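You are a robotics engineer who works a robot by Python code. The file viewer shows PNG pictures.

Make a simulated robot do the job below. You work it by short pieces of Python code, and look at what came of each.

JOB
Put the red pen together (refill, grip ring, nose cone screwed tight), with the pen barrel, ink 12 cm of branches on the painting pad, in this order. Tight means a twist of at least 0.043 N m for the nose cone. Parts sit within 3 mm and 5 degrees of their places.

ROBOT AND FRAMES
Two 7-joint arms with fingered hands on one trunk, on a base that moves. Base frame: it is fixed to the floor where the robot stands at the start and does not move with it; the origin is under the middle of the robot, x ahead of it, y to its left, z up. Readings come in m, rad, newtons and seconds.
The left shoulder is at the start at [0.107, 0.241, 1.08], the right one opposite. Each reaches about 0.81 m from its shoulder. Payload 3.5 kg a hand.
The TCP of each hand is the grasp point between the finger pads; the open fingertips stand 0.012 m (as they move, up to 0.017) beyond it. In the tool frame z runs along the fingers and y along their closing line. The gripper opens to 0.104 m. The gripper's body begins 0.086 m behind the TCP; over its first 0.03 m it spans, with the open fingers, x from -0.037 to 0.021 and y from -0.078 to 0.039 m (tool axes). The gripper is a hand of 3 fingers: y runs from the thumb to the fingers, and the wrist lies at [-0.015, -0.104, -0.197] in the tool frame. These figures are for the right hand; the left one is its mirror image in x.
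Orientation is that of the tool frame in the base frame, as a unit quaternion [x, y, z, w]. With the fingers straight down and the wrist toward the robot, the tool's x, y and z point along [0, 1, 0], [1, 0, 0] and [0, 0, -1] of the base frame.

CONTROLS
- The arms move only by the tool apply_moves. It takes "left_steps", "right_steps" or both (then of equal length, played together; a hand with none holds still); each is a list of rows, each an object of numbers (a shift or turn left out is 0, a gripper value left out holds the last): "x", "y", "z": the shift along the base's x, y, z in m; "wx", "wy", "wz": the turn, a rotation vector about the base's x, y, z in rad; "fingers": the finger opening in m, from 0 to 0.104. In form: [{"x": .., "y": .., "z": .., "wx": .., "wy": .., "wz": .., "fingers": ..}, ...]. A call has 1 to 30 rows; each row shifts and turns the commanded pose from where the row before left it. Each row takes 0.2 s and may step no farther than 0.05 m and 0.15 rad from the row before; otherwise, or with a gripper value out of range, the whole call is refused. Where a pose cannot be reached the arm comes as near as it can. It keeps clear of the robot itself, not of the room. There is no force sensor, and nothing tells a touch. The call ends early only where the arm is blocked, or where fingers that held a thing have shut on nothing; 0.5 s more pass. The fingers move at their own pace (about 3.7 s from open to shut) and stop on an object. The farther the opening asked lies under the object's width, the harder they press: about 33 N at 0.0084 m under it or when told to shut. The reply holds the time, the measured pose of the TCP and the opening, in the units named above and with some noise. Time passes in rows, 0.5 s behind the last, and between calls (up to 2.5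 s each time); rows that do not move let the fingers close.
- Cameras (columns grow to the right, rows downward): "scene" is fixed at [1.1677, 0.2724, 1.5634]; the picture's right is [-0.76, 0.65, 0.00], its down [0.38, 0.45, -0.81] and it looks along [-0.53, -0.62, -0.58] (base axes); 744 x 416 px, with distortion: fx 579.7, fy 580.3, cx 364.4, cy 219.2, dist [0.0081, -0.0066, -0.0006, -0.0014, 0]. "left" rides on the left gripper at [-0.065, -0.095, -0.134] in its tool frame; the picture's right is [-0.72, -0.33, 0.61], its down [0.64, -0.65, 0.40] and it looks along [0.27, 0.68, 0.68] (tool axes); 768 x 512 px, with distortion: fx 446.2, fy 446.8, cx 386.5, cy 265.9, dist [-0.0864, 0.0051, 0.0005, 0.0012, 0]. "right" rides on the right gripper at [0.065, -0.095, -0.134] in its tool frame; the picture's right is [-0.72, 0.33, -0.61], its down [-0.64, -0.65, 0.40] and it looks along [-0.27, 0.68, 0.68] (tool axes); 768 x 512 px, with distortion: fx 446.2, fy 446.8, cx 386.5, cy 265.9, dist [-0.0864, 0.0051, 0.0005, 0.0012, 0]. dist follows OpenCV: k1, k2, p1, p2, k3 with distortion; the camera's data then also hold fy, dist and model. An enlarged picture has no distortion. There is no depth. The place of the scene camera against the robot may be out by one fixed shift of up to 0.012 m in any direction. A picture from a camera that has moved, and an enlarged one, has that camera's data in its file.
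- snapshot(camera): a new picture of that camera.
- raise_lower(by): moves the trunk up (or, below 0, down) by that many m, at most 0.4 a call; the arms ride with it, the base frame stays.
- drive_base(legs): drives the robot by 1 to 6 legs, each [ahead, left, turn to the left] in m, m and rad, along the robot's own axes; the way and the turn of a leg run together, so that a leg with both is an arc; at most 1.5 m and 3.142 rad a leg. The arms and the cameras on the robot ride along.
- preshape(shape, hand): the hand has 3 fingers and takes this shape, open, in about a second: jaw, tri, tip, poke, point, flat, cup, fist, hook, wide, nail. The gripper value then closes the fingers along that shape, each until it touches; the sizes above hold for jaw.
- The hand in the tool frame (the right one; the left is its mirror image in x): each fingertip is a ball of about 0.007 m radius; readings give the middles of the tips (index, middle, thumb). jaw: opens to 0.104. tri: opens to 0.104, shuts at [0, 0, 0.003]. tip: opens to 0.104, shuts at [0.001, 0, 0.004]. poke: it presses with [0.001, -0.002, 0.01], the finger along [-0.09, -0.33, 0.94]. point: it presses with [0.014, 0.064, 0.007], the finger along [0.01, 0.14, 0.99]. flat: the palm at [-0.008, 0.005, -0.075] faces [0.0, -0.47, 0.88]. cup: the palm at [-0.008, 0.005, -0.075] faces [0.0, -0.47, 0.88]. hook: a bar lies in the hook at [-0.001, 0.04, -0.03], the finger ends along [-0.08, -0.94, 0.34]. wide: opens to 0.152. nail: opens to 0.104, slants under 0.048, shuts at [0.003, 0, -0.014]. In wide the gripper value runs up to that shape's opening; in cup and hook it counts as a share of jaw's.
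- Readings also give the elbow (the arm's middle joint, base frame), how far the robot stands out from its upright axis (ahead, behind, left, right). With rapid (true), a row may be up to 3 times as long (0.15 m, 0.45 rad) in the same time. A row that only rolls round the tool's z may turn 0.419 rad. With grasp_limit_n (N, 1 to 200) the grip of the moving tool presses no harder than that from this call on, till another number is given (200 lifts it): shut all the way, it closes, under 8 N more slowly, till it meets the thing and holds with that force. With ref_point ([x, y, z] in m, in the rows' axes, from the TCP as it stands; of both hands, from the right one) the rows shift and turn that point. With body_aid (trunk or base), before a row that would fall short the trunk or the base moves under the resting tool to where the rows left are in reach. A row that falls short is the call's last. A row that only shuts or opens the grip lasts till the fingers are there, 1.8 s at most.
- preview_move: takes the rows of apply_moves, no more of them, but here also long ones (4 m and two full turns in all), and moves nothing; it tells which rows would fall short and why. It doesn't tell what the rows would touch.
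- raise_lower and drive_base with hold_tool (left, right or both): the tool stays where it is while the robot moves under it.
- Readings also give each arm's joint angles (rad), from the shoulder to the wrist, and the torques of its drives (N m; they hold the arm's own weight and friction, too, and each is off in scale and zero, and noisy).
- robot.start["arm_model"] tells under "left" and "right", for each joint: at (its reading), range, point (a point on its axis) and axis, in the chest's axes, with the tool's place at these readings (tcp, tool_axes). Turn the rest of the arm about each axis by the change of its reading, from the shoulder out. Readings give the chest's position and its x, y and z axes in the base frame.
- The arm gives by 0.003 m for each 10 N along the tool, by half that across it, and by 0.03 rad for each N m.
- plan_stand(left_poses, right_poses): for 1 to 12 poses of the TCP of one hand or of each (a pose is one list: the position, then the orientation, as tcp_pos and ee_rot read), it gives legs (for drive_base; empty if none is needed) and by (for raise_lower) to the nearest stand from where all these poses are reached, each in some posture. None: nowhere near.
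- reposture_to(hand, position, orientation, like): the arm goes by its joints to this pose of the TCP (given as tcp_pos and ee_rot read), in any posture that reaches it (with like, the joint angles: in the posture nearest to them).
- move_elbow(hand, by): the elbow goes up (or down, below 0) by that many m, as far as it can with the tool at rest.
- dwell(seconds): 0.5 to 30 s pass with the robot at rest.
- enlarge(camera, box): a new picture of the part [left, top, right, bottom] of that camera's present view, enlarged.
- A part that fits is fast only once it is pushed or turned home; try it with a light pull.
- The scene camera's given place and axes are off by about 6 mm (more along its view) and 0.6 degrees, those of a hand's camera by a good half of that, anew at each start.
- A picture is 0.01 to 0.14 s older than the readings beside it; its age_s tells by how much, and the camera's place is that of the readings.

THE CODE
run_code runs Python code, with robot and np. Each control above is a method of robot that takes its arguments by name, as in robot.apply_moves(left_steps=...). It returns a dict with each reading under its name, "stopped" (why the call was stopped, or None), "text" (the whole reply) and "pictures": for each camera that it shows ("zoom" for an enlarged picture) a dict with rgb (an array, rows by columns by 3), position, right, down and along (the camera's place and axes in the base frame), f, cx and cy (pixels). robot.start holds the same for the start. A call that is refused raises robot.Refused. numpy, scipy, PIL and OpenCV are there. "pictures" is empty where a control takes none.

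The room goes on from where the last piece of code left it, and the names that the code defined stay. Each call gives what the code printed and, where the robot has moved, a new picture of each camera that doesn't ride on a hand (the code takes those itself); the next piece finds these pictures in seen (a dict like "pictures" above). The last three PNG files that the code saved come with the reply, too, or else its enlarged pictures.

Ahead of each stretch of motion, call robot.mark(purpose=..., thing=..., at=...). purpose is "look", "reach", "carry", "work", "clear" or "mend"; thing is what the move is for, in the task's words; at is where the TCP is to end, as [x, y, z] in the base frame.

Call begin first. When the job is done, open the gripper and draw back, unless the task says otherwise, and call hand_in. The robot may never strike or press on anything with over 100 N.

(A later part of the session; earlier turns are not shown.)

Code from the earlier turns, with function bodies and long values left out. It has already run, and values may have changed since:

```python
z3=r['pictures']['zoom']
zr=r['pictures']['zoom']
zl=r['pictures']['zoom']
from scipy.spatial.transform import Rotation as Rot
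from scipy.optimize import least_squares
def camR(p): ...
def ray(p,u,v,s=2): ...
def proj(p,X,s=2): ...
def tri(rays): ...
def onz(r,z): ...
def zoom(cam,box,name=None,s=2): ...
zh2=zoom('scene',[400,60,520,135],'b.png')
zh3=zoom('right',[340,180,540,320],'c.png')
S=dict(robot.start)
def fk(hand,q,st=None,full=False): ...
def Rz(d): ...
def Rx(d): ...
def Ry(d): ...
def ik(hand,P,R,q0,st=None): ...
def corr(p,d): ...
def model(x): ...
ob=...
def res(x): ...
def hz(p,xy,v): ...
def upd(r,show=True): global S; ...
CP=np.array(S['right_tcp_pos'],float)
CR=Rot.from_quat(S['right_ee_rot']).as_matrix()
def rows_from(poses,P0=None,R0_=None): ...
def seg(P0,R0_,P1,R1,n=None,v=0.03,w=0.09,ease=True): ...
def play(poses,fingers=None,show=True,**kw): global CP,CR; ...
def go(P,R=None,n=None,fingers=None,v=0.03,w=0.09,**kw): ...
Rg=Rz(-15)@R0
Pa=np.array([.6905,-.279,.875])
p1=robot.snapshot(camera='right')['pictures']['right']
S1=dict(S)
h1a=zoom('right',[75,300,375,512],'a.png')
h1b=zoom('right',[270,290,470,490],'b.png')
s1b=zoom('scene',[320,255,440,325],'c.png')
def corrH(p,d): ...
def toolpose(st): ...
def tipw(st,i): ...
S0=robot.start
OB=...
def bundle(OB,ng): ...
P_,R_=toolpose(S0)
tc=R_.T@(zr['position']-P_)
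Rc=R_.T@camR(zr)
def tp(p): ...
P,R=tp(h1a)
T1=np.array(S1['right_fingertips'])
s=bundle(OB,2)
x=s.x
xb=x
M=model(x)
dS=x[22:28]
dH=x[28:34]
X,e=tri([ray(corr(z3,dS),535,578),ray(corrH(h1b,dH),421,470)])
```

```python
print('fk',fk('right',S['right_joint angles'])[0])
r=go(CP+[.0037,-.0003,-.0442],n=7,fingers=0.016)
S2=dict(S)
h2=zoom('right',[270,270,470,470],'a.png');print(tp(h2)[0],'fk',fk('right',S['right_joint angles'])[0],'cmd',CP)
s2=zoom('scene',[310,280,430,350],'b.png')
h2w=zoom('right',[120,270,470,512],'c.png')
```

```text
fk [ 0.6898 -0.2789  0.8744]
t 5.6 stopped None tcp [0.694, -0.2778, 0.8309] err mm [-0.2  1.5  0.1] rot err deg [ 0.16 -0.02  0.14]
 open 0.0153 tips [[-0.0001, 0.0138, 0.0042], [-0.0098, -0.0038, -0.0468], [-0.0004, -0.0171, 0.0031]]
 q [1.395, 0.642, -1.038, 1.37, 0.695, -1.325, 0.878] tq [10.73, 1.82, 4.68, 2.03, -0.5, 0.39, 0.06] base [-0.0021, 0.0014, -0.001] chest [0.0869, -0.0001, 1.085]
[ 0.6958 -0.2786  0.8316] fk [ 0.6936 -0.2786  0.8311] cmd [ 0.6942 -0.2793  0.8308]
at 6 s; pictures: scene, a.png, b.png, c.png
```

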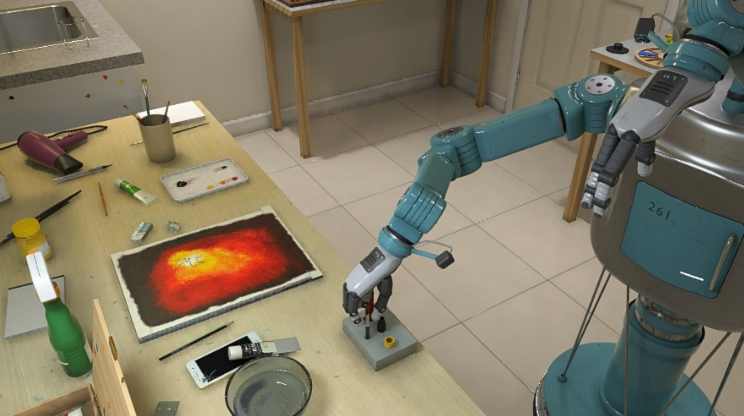

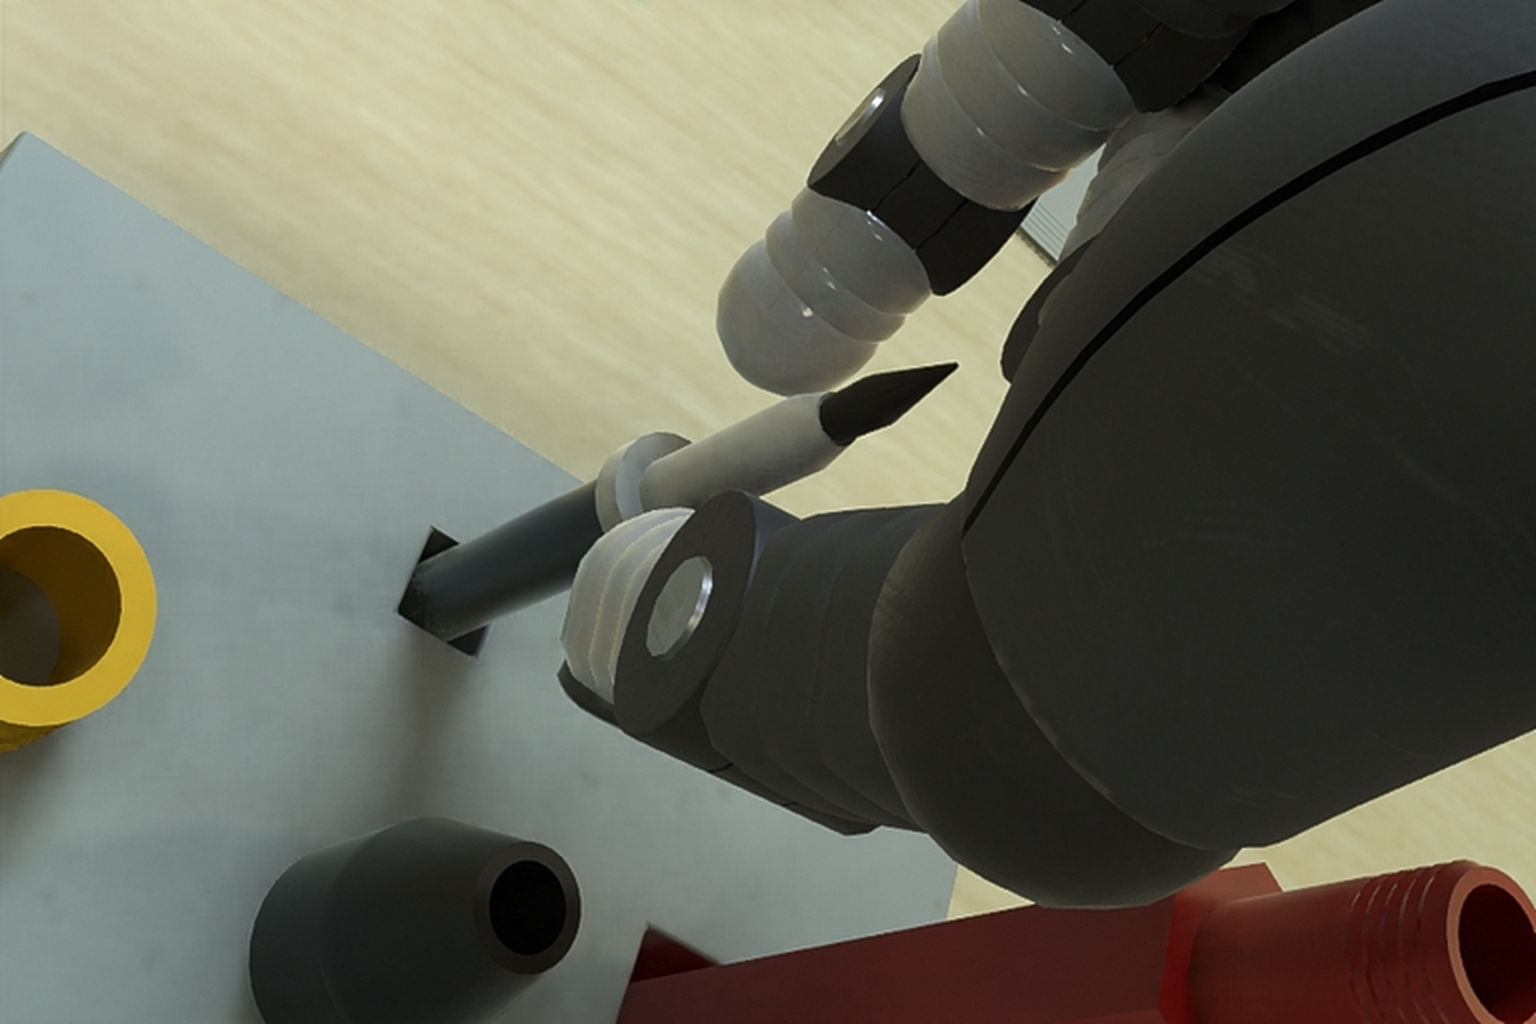

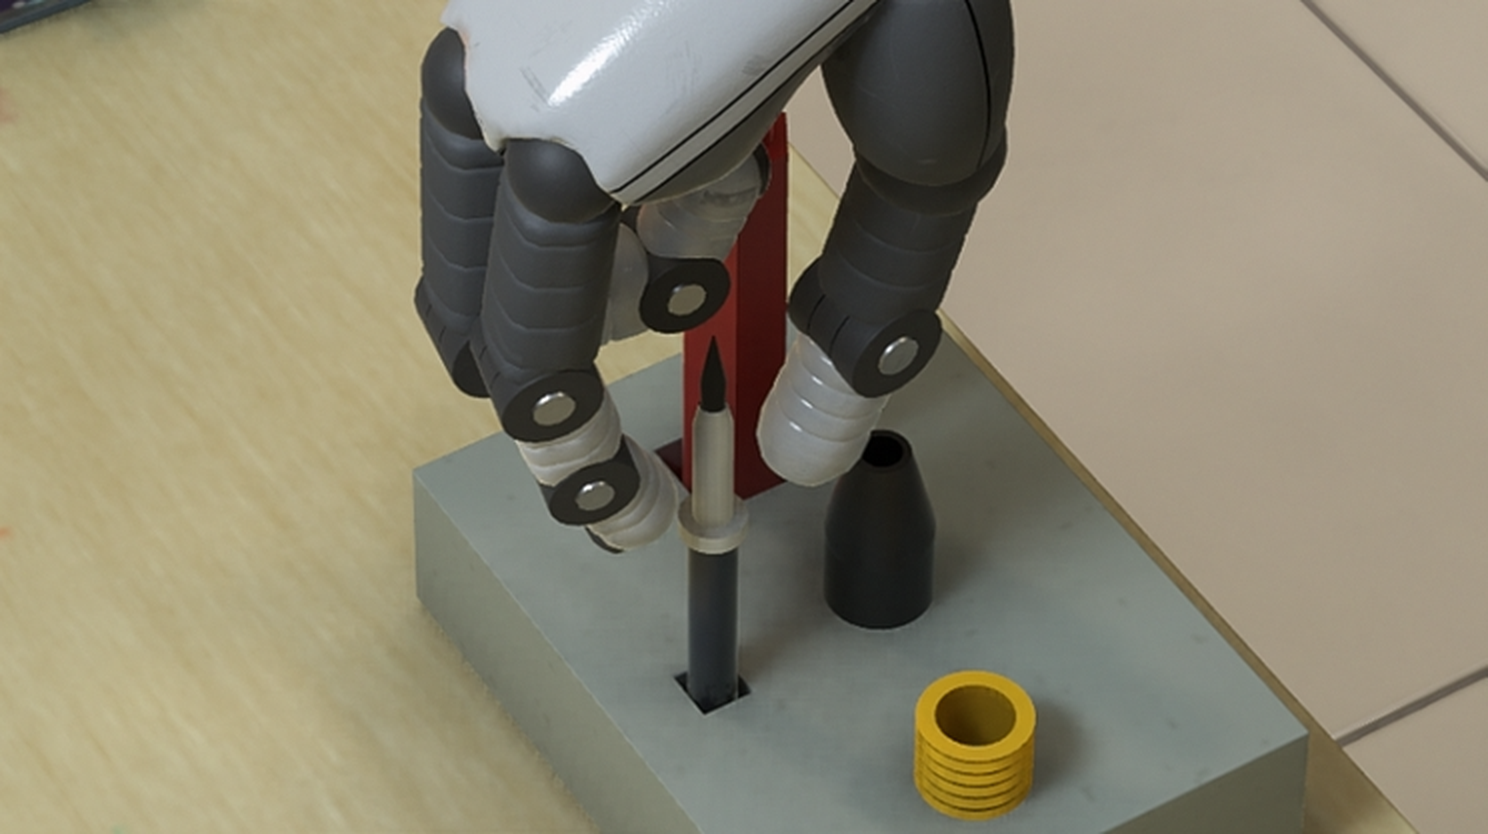

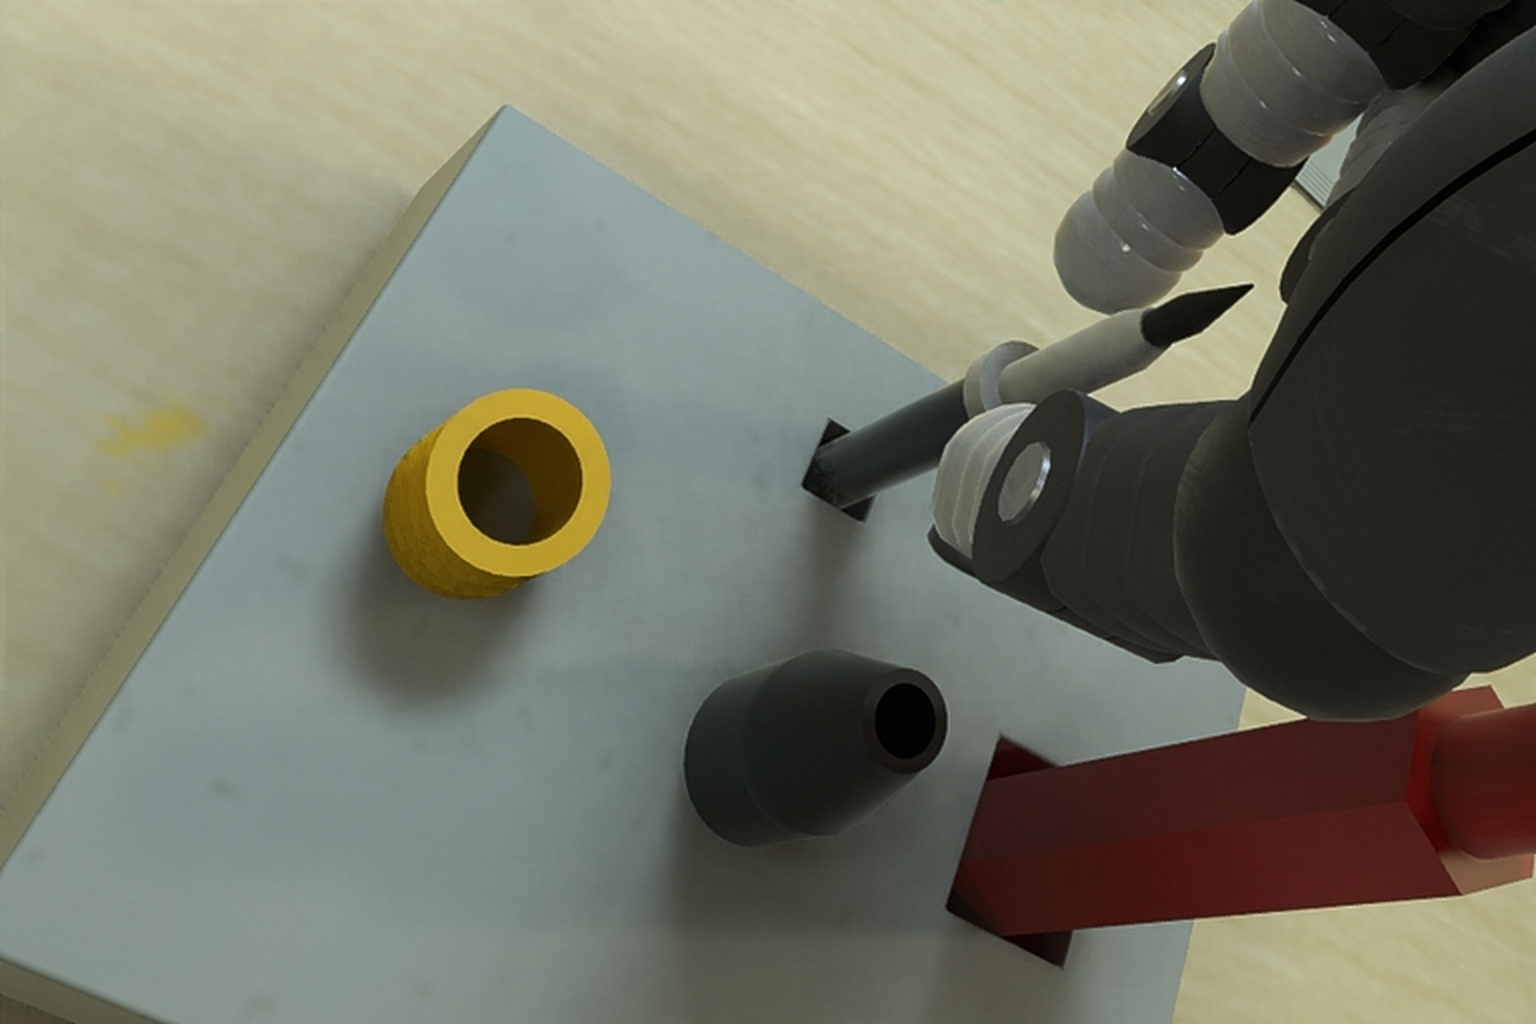

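```python
def hcam(p,P,R,d=None):
    d=dH if d is None else d
    q=dict(p);Rw=R@Rc;q['position']=P+R@tc+Rw@d[:3];q['right'],q['down'],q['along']=(Rw@Rot.from_rotvec(d[3:]).as_matrix()).T;return q
G=[dict(pic=tp(zr),rd=None,cmd=toolpose(S0)),dict(pic=tp(h1a),rd=toolpose(S1),cmd=(Pa,Rg)),dict(pic=tp(h2),rd=toolpose(S2),cmd=(CP.copy(),CR.copy()))]
O2=[o for o in OB if isinstance(o[0],str) and not(o[0]=='barrel' and o[1] is h1b)]
O2+=[(k,h2w,u,v,1.5,2) for k,u,v in [('c_pp',507,104),('ring',519,482),('cone',905.5,720.5),('tip',1254,286),('r_pp',830,417),('r_mp',800,487),('r_mm',866,524),('s_pp',1000,733),('s_mp',945,908),('s_mm',1063,968)]]
O2+=[('tip',h2,959,364,1.5,2),('cone',h2,527.5,908,1.5,2),('tip',s2,714,335,1.5,'S'),('ring',s2,975.5,715.5,1,'S')]
ft=lambda st,i:np.array(st['right_fingertips'][i])
O2+=[((1,ft(S1,0)),h1b,830,153,4,1),((1,ft(S1,2)),s1b,755,489,3,'S'),((1,ft(S1,0)),s1b,478,585,3,'S'),((0,ft(S0,2)),zh2,987,496,3,'S'),((0,ft(S0,0)),zh2,542,719,3,'S'),((0,ft(S0,0)),zh3,460,563,6,0),((0,ft(S0,1)),zh3,634,727,6,0),
((2,ft(S2,0)),h2,795,317,4,2),((2,ft(S2,2)),s2,809,434,3,'S'),((2,ft(S2,0)),s2,631,502,3,'S'),
((1,0),s1b,583,359,1,'S'),((2,0),s2,686,299,1,'S'),((1,0),h1b,1062,195,8,1)]
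def bundle2(O,G,nl=1):
    def unpack(x):
        T=[(g['cmd'][0]+x[40+3*nl+6*i:][:3],Rot.from_rotvec(x[43+3*nl+6*i:][:3]).as_matrix()@g['cmd'][1]) for i,g in enumerate(G)]
        return model(x),T
    def res(x):
        M,T=unpack(x);out=[]
        for k,p,u,v,sg,g in O:
            q=corr(p,x[22:28]) if g=='S' else hcam(p,*T[g],x[28:34])
            X=M[k] if isinstance(k,str) else T[k[0]][0]+T[k[0]][1]@(x[40+3*k[1]:][:3] if np.isscalar(k[1]) else k[1])
            out+=list((proj(q,X)[0]-[u,v])/sg)
        for g,(P,R) in zip(G,T):
            for n in('pic','rd'):
                if g[n] is not None:out+=list((P-g[n][0])/.0008)+list(Rot.from_matrix(R@g[n][1].T).as_rotvec()/.002)
            out+=list((P-g['cmd'][0]-x[34:37])/.0005)+list((Rot.from_matrix(R@g['cmd'][1].T).as_rotvec()-x[37:40])/.003)
        return np.r_[out,x[22:25]/.007,x[25:28]/.007,x[28:31]/.002,x[31:34]/.004,x[34:37]/.001,x[37:40]/.003]
    s=least_squares(res,np.r_[xb[:34],np.zeros(6+3*nl+6*len(G))],x_scale='jac');return s,*unpack(s.x)
s,M,T=bundle2(O2,G);x=s.x
print(x[:7],x[7:19].reshape(4,3),x[19:22],x[22:40].reshape(-1,6),x[40:43],x[43:].reshape(-1,6),sep='\n');print(s.fun[:2*len(O2)].round(1))
xb=x;dS=x[22:28];dH=x[28:34]
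for k in ['ring','cone','barrel','tip']:print(k,M[k])
P,R=T[2];print('tip in tool',R.T@(M['tip']-P))
X,e=tri([ray(corr(s2,dS),714,521),ray(hcam(h2,P,R),667,490)]);print('collar',X,R.T@(X-P),e)
```

```text
[ 0.6657 -0.2789  0.7806 -9.1271  0.0446  0.0596  0.0291]
[[ 0.0039  0.0403  0.0131]
 [-0.0046  0.0006  0.0302]
 [ 0.0001 -0.035   0.0918]
 [ 0.028   0.0039  0.0741]]
[0.0097 0.0084 0.0045]
[[ 0.0105  0.0033  0.011  -0.0015  0.0025 -0.0039]
 [ 0.0027 -0.0021 -0.0018  0.0059  0.0037  0.0016]
 [ 0.0003  0.0001  0.0005  0.0009 -0.0001  0.0009]]
[-0.0021  0.0038 -0.0311]
[[ 0.0006  0.0001  0.0006 -0.0008 -0.0012  0.0004]
 [ 0.0004 -0.0004  0.0005  0.0014 -0.      0.0015]
 [ 0.0001  0.0007  0.0005  0.0031  0.0007  0.0016]]
[-0.3 -1.4 -0.3  1.   1.2 -1.8 -0.2 -0.6 -0.   0.9  1.2 -0.  -0.6  0.3  0.2 -1.2  0.  -1.3  0.1 -1.1 -2.7  1.   0.8  0.9  0.9  0.3  0.8  0.7  1.  -0.3  0.7
  0.4  0.1 -0.5  0.7  1.4 -0.3  0.9 -1.   1.2  0.2 -0.4 -0.6 -1.1  2.3  0.6  0.7  0.2  0.8  0.4  0.7 -0.9 -2.5  0.8 -1.8  0.4  1.1 -0.6 -3.   0.2 -0.4  0.3
 -1.1  0.8  1.5  0.2 -2.1 -2.2  0.7 -0.1  0.4  0.1 -0.8  0.2  0.1  0.5  1.2  0.4 -0.4  0.2  0.3  0.5  1.  -0.2 -0.3 -1.  -0.9  0.3  0.7  0.2 -1.6  1.4  0.
 -0.2 -1.2  0.3 -2.   0.7  0.2  1.2  0.7 -0.3 -1.4 -0.5 -0.   0.6 -0.1  0.4 -0.9 -0.4  4.  -1.7  0.2 -0.1 -0.  -0.4  0.8 -0.1 -0.7 -1.4 -0.8  0.3 -1.6  0.9
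 -0.2  1.2 -0.7 -1.7  0.7 -0.4 -0.7 -1.  -0.2  1.9  2.4 -1.5  0.2 -0.4  0.2 -0.2 -0.1  0.2  0.2  0.1]
ring [ 0.6759 -0.2397  0.7936]
cone [ 0.6613 -0.2775  0.8108]
barrel [ 0.6602 -0.3134  0.8724]
tip [ 0.694  -0.2795  0.8547]
tip in tool [-0.0009 -0.0002 -0.0234]
collar [ 0.6943 -0.279   0.8166] [-0.0004  0.0001  0.0147] [0.1, 0.1]
at 6 s; pictures: none, as the robot has not moved
```

```python
def hold(n):return [(CP.copy(),CR.copy())]*n
r=play(hold(2),fingers=0.0,grasp_limit_n=6)
S3=dict(S)
h3=zoom('right',[270,270,470,470],'a.png')
s3=zoom('scene',[310,280,430,350],'b.png')
```

```text
t 7.7 stopped None tcp [0.694, -0.2776, 0.8311] err mm [-0.2  1.7  0.3] rot err deg [ 0.16 -0.02  0.14]
 open 0.0003 tips [[0.0017, 0.0086, 0.0034], [-0.0089, -0.003, -0.0536], [-0.0002, -0.0075, 0.0029]]
 q [1.395, 0.642, -1.038, 1.37, 0.695, -1.325, 0.878] tq [10.78, 2.21, 4.89, 2.21, -0.37, 0.26, -0.03] base [-0.0021, 0.0014, -0.001] chest [0.0869, -0.0001, 1.085]
at 8 s; pictures: scene, a.png, b.png
```

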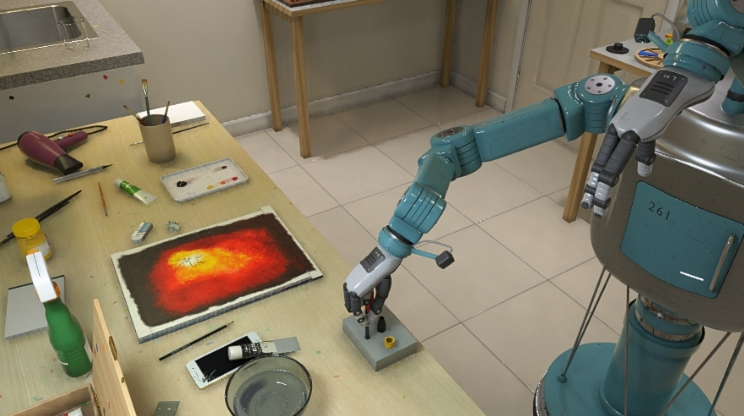

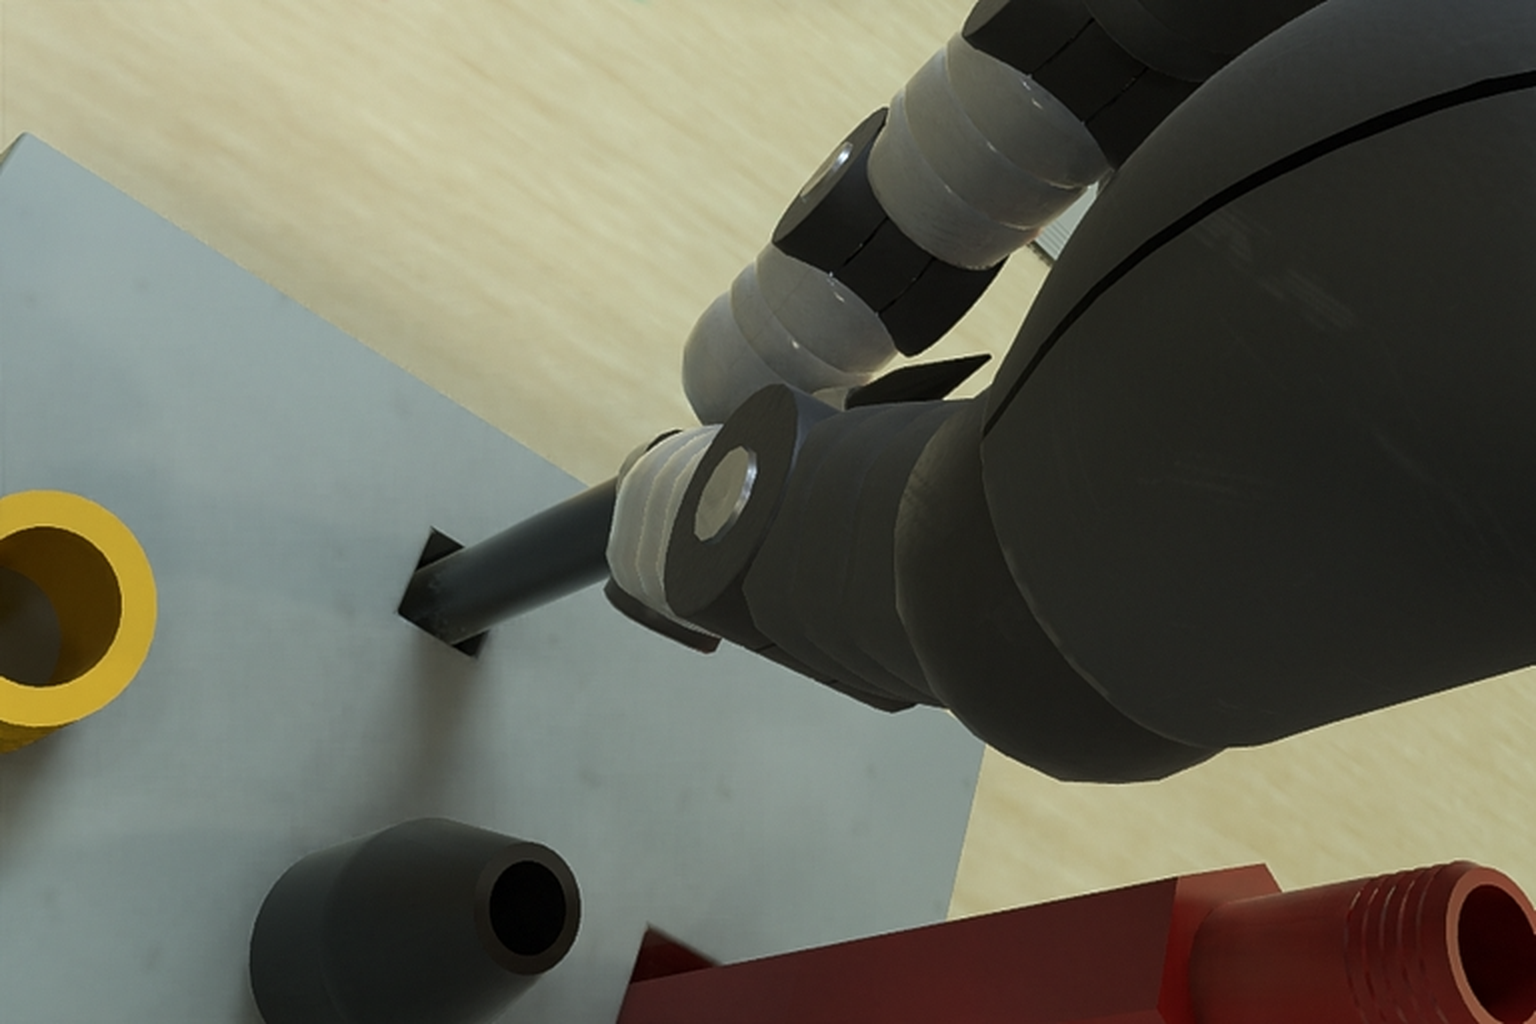

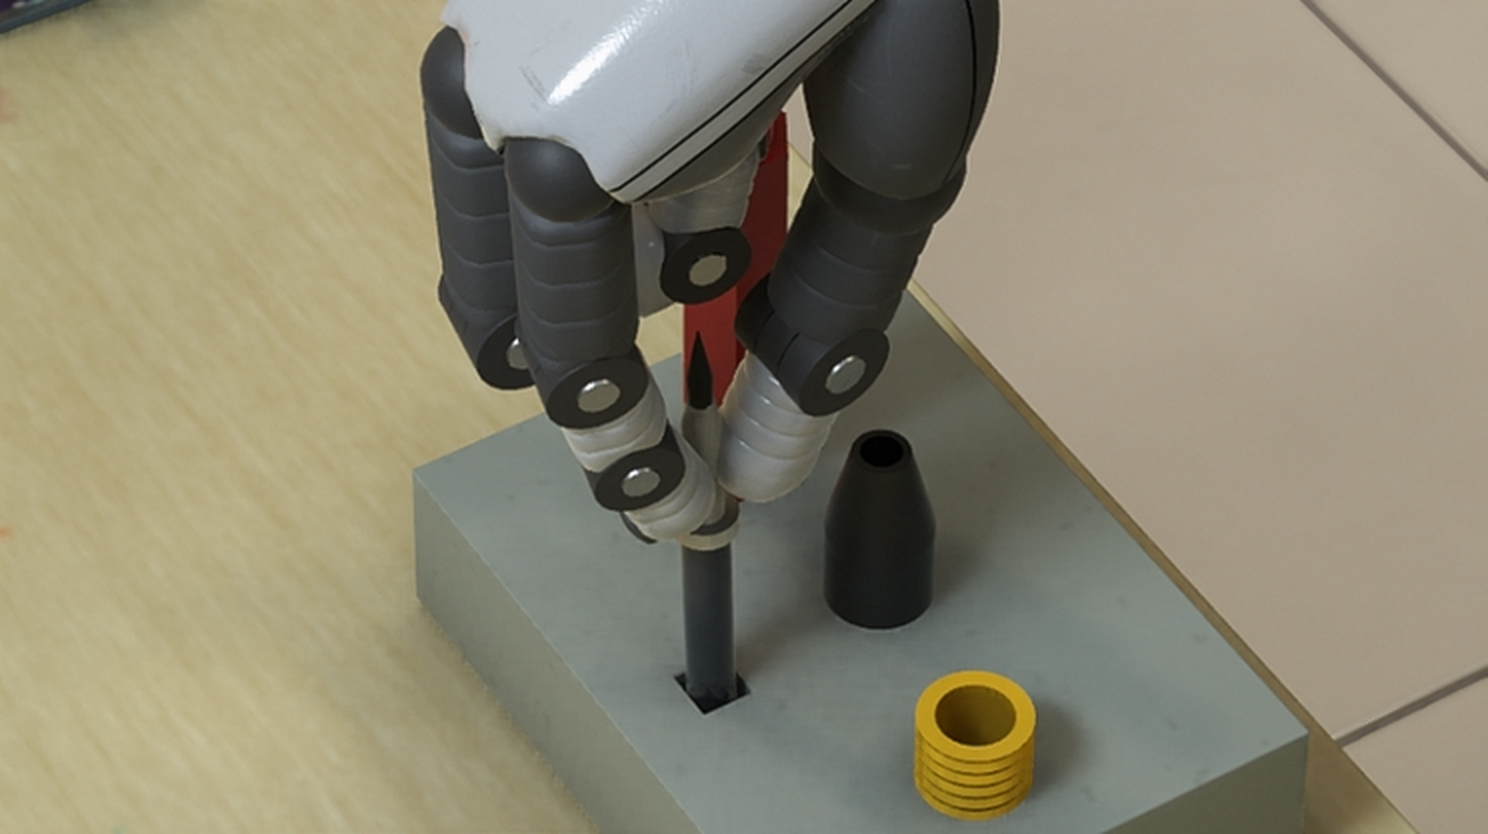

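```python
P,R=T[2]
X,e=tri([ray(corr(s3,dS),698,330),ray(hcam(h3,P,R),991,355)]);print('tip',X,R.T@(X-P),e)
h3b=zoom('right',[270,270,470,470],'a.png')
s3b=zoom('scene',[310,280,430,350],'b.png')
```

```text
tip [ 0.6953 -0.2816  0.8549] [-0.0025  0.0017 -0.0236] [0.0, 0.0]
at 8 s; pictures: a.png, b.png
```

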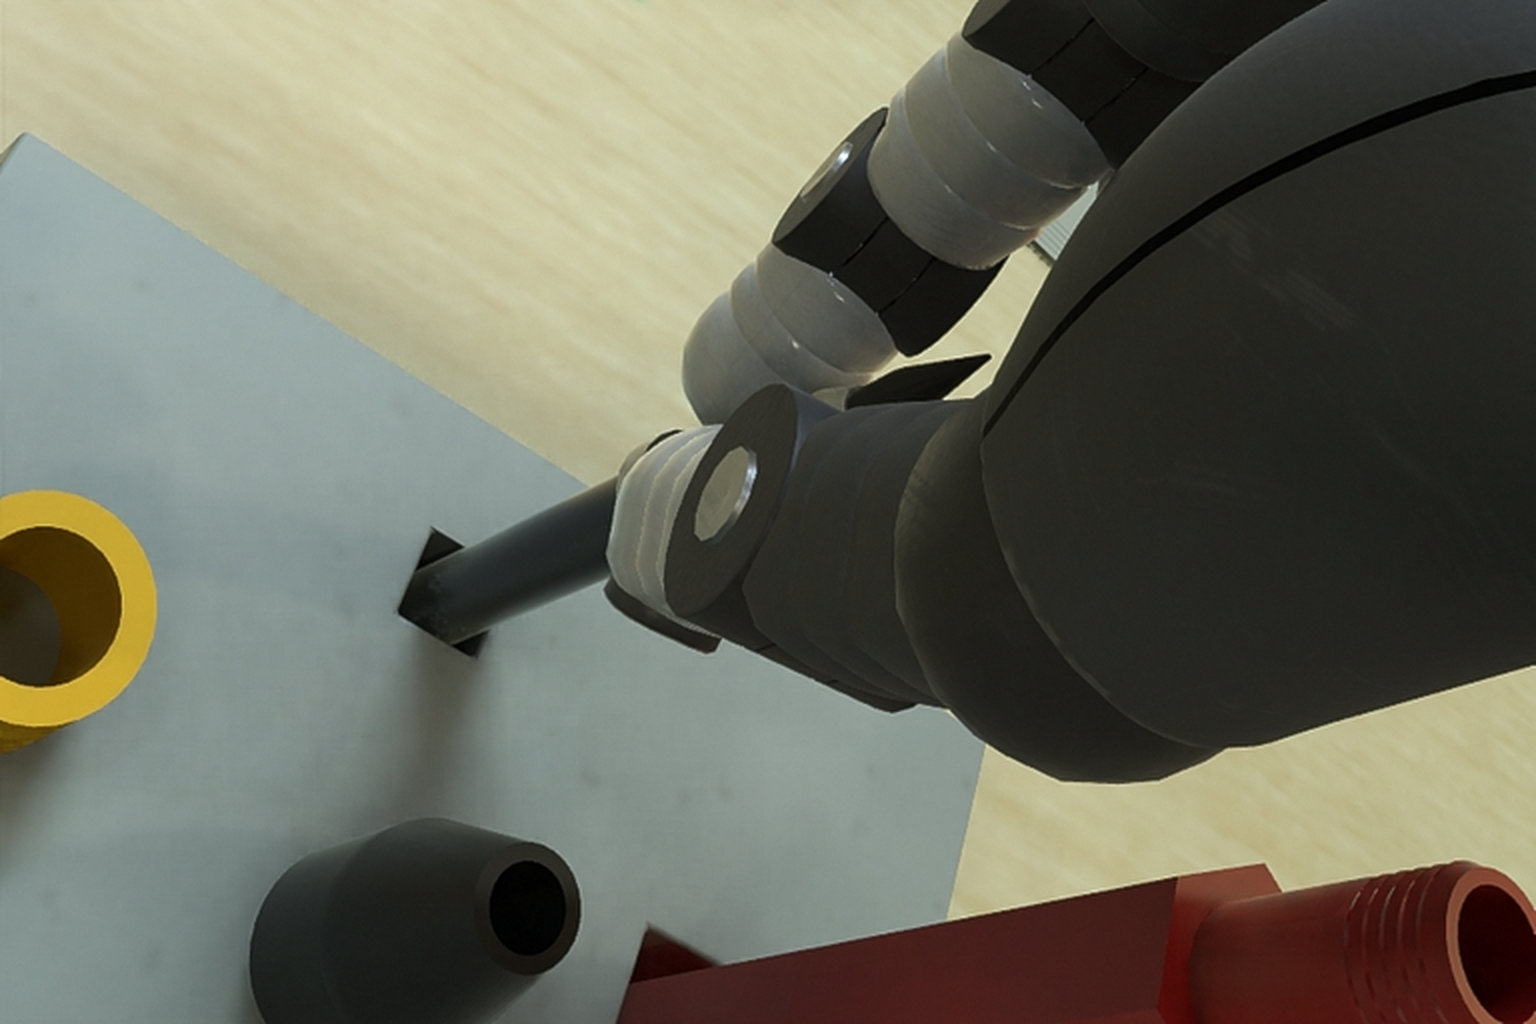

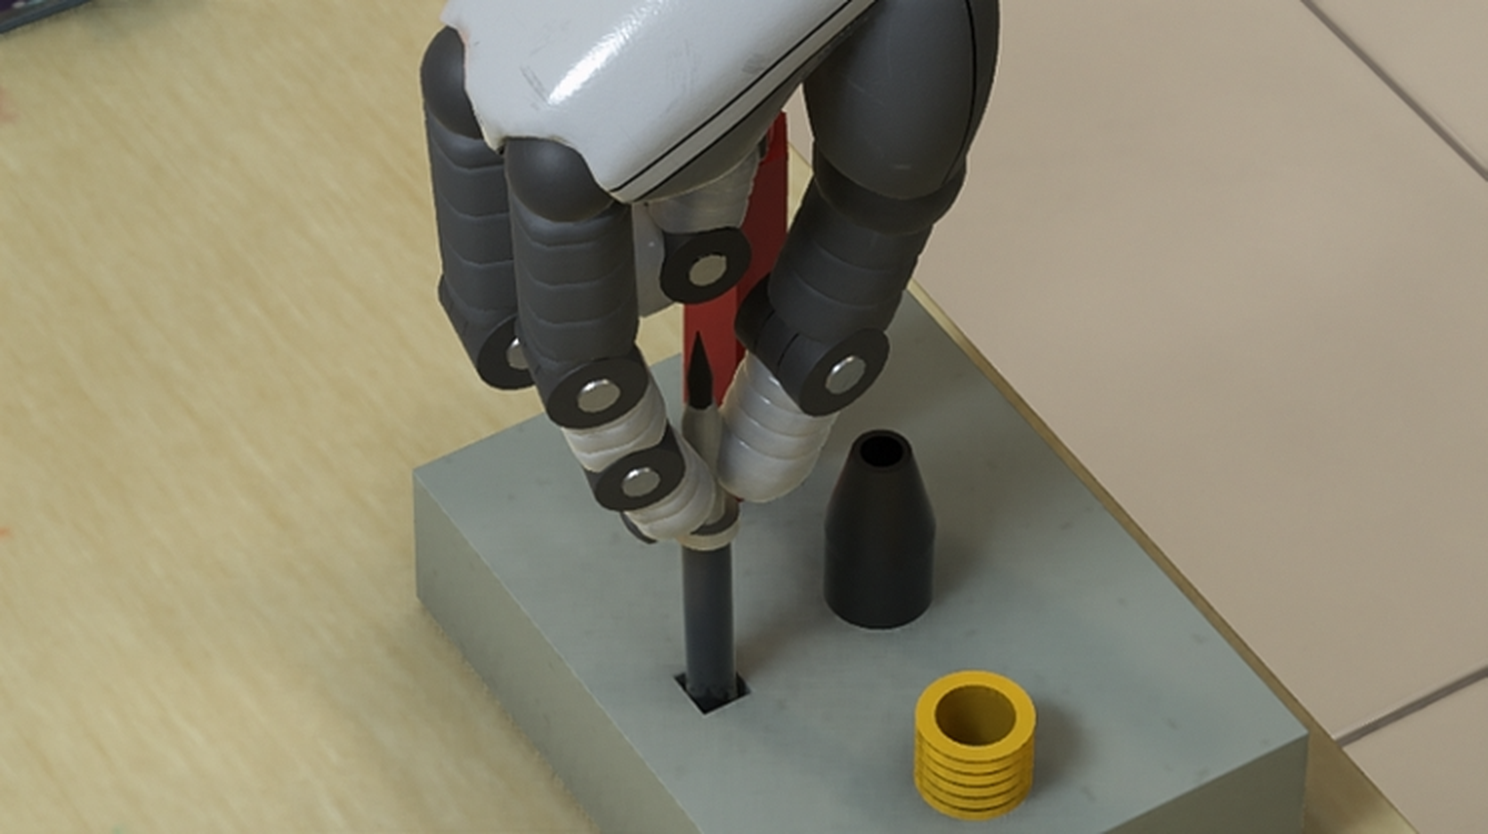

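```python
robot.mark(purpose='carry',thing='refill',at=[.660,-.313,.889])
r=go(CP+np.array([.014,-.023,1])*.016,n=4)
h4=zoom('right',[270,270,470,470],'a.png')
s4=zoom('scene',[310,275,430,345],'b.png')
```

```text
t 8.8 stopped None tcp [0.6946, -0.2794, 0.8473] err mm [0.2 0.3 0.5] rot err deg [ 0.16 -0.02  0.14]
 open 0.0003 tips [[0.0017, 0.0086, 0.0034], [-0.0089, -0.003, -0.0536], [-0.0002, -0.0075, 0.0029]]
 q [1.417, 0.646, -1.026, 1.381, 0.71, -1.356, 0.866] tq [11.02, 2.67, 4.99, 2.57, -0.37, 0.28, 0.03] base [-0.0021, 0.0014, -0.001] chest [0.087, -0.0001, 1.085]
at 9 s; pictures: scene, a.png, b.png
```

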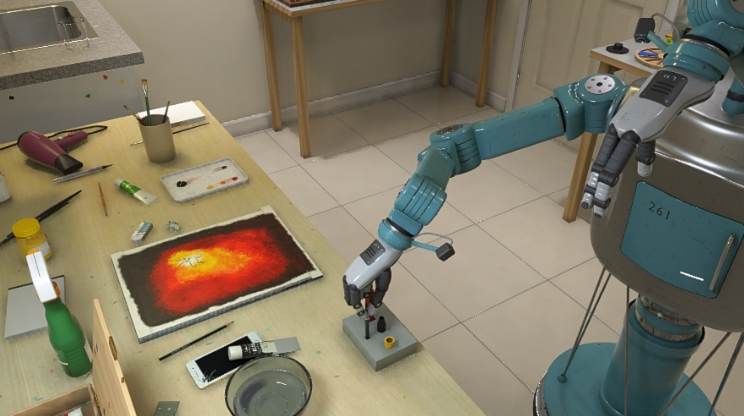

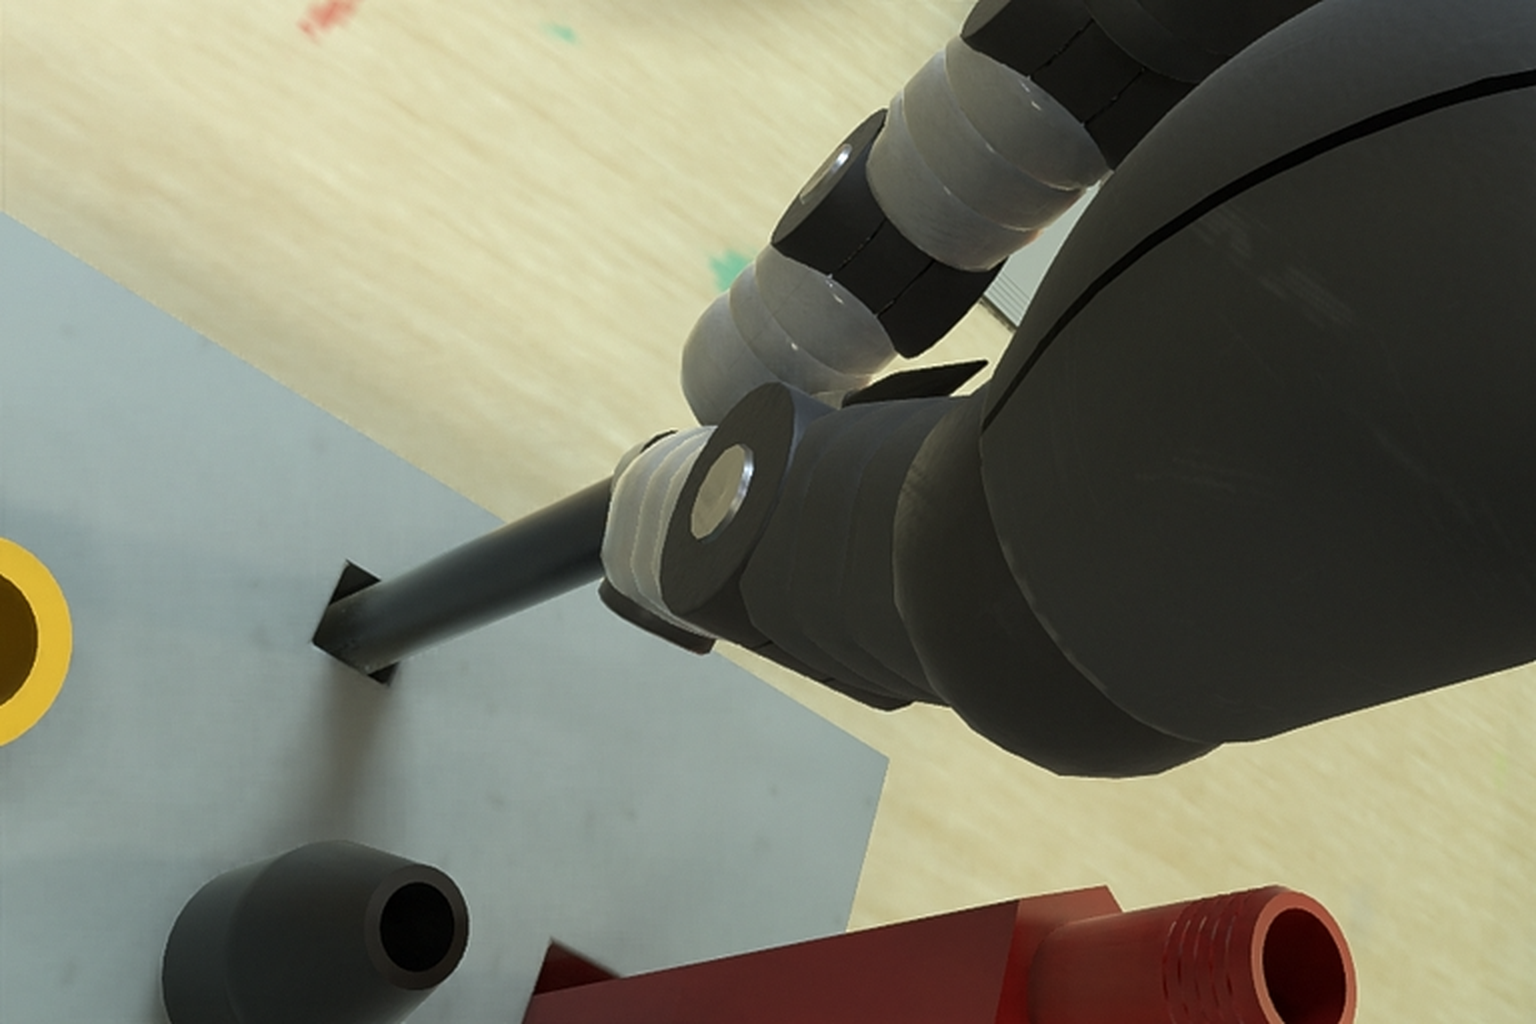

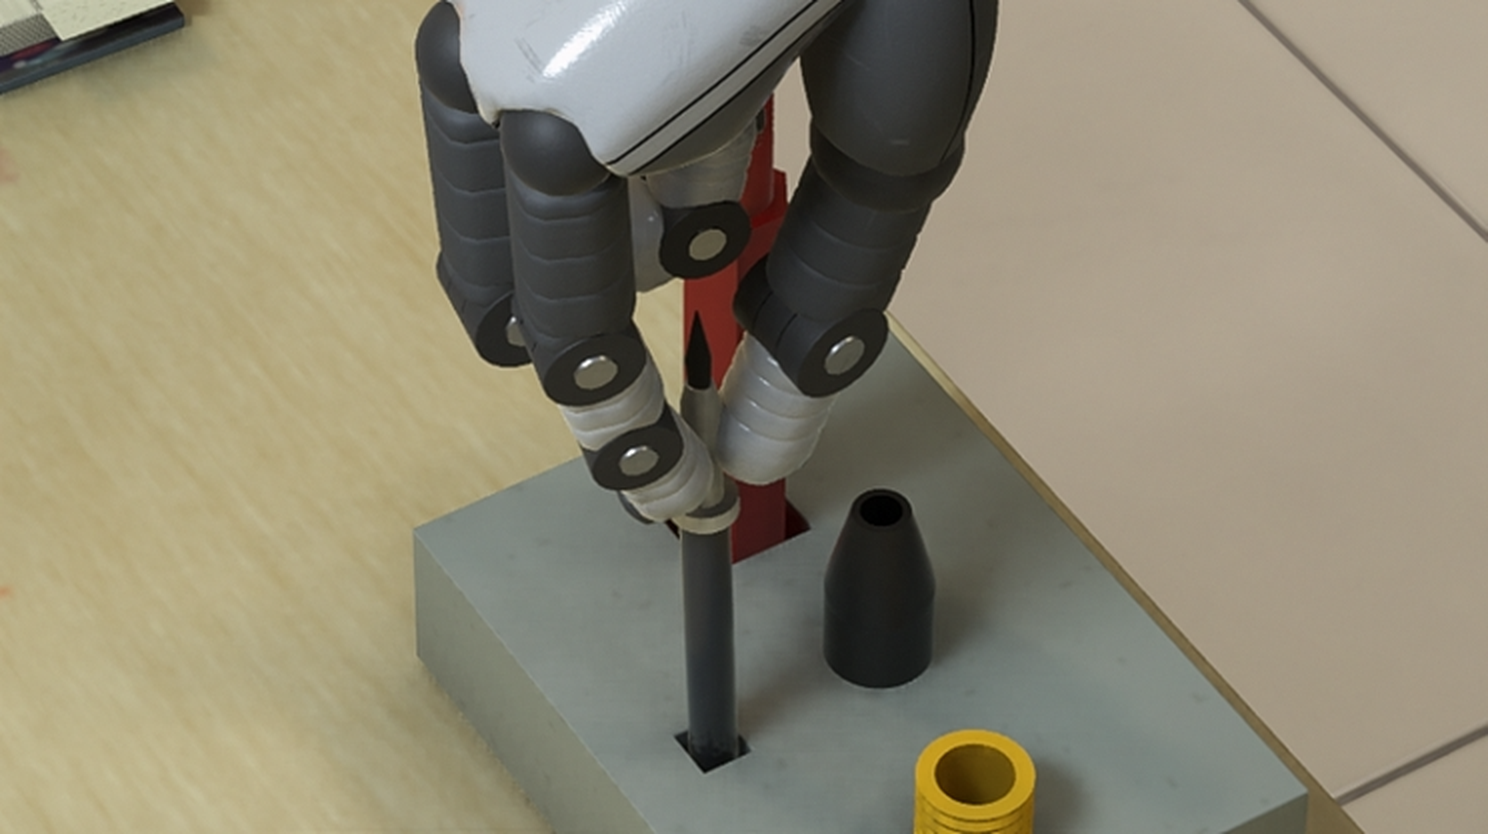

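```python
from scipy.interpolate import PchipInterpolator
def spline(way,ns):
    # way: poses after the current one; ns: rows for each leg; smooth, at rest at both ends
    t=np.r_[-1,0,np.cumsum(ns),sum(ns)+1]
    Y=[np.r_[CP,0,0,0]]*2+[np.r_[p,Rot.from_matrix(r@CR.T).as_rotvec()] for p,r in way];Y.append(Y[-1])
    f=PchipInterpolator(t,np.array(Y));return [(y[:3],Rot.from_rotvec(y[3:]).as_matrix()@CR) for y in f(np.arange(1,sum(ns)+1))]
Rt=Rot.from_rotvec([-.021,-.014,0]).as_matrix()@CR
ps=spline([(CP+np.array([.014,-.023,1])*.018,CR),(np.array([.688,-.286,.953]),Rt),(np.array([.6594,-.3117,.963]),Rt)],[3,6,5])
r=play(ps)
S5=dict(S)
h5=zoom('right',[210,270,470,470],'a.png')
s5=zoom('scene',[310,228,430,298],'b.png')
h5w=zoom('right',[20,280,340,512],'c.png')
```

```text
t 12.1 stopped None tcp [0.6596, -0.3118, 0.9645] err mm [ 0.2 -0.1  1.5] rot err deg [-0.03  0.15  0.21]
 open 0.0003 tips [[0.0017, 0.0086, 0.0034], [-0.0089, -0.003, -0.0536], [-0.0002, -0.0075, 0.0029]]
 q [1.58, 0.763, -0.939, 1.545, 0.838, -1.599, 0.801] tq [10.19, 2.0, 5.06, 1.53, -0.37, 0.33, -0.04] base [-0.0021, 0.0014, -0.001] chest [0.0881, -0.0004, 1.0854]
at 12 s; pictures: scene, a.png, b.png, c.png
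```

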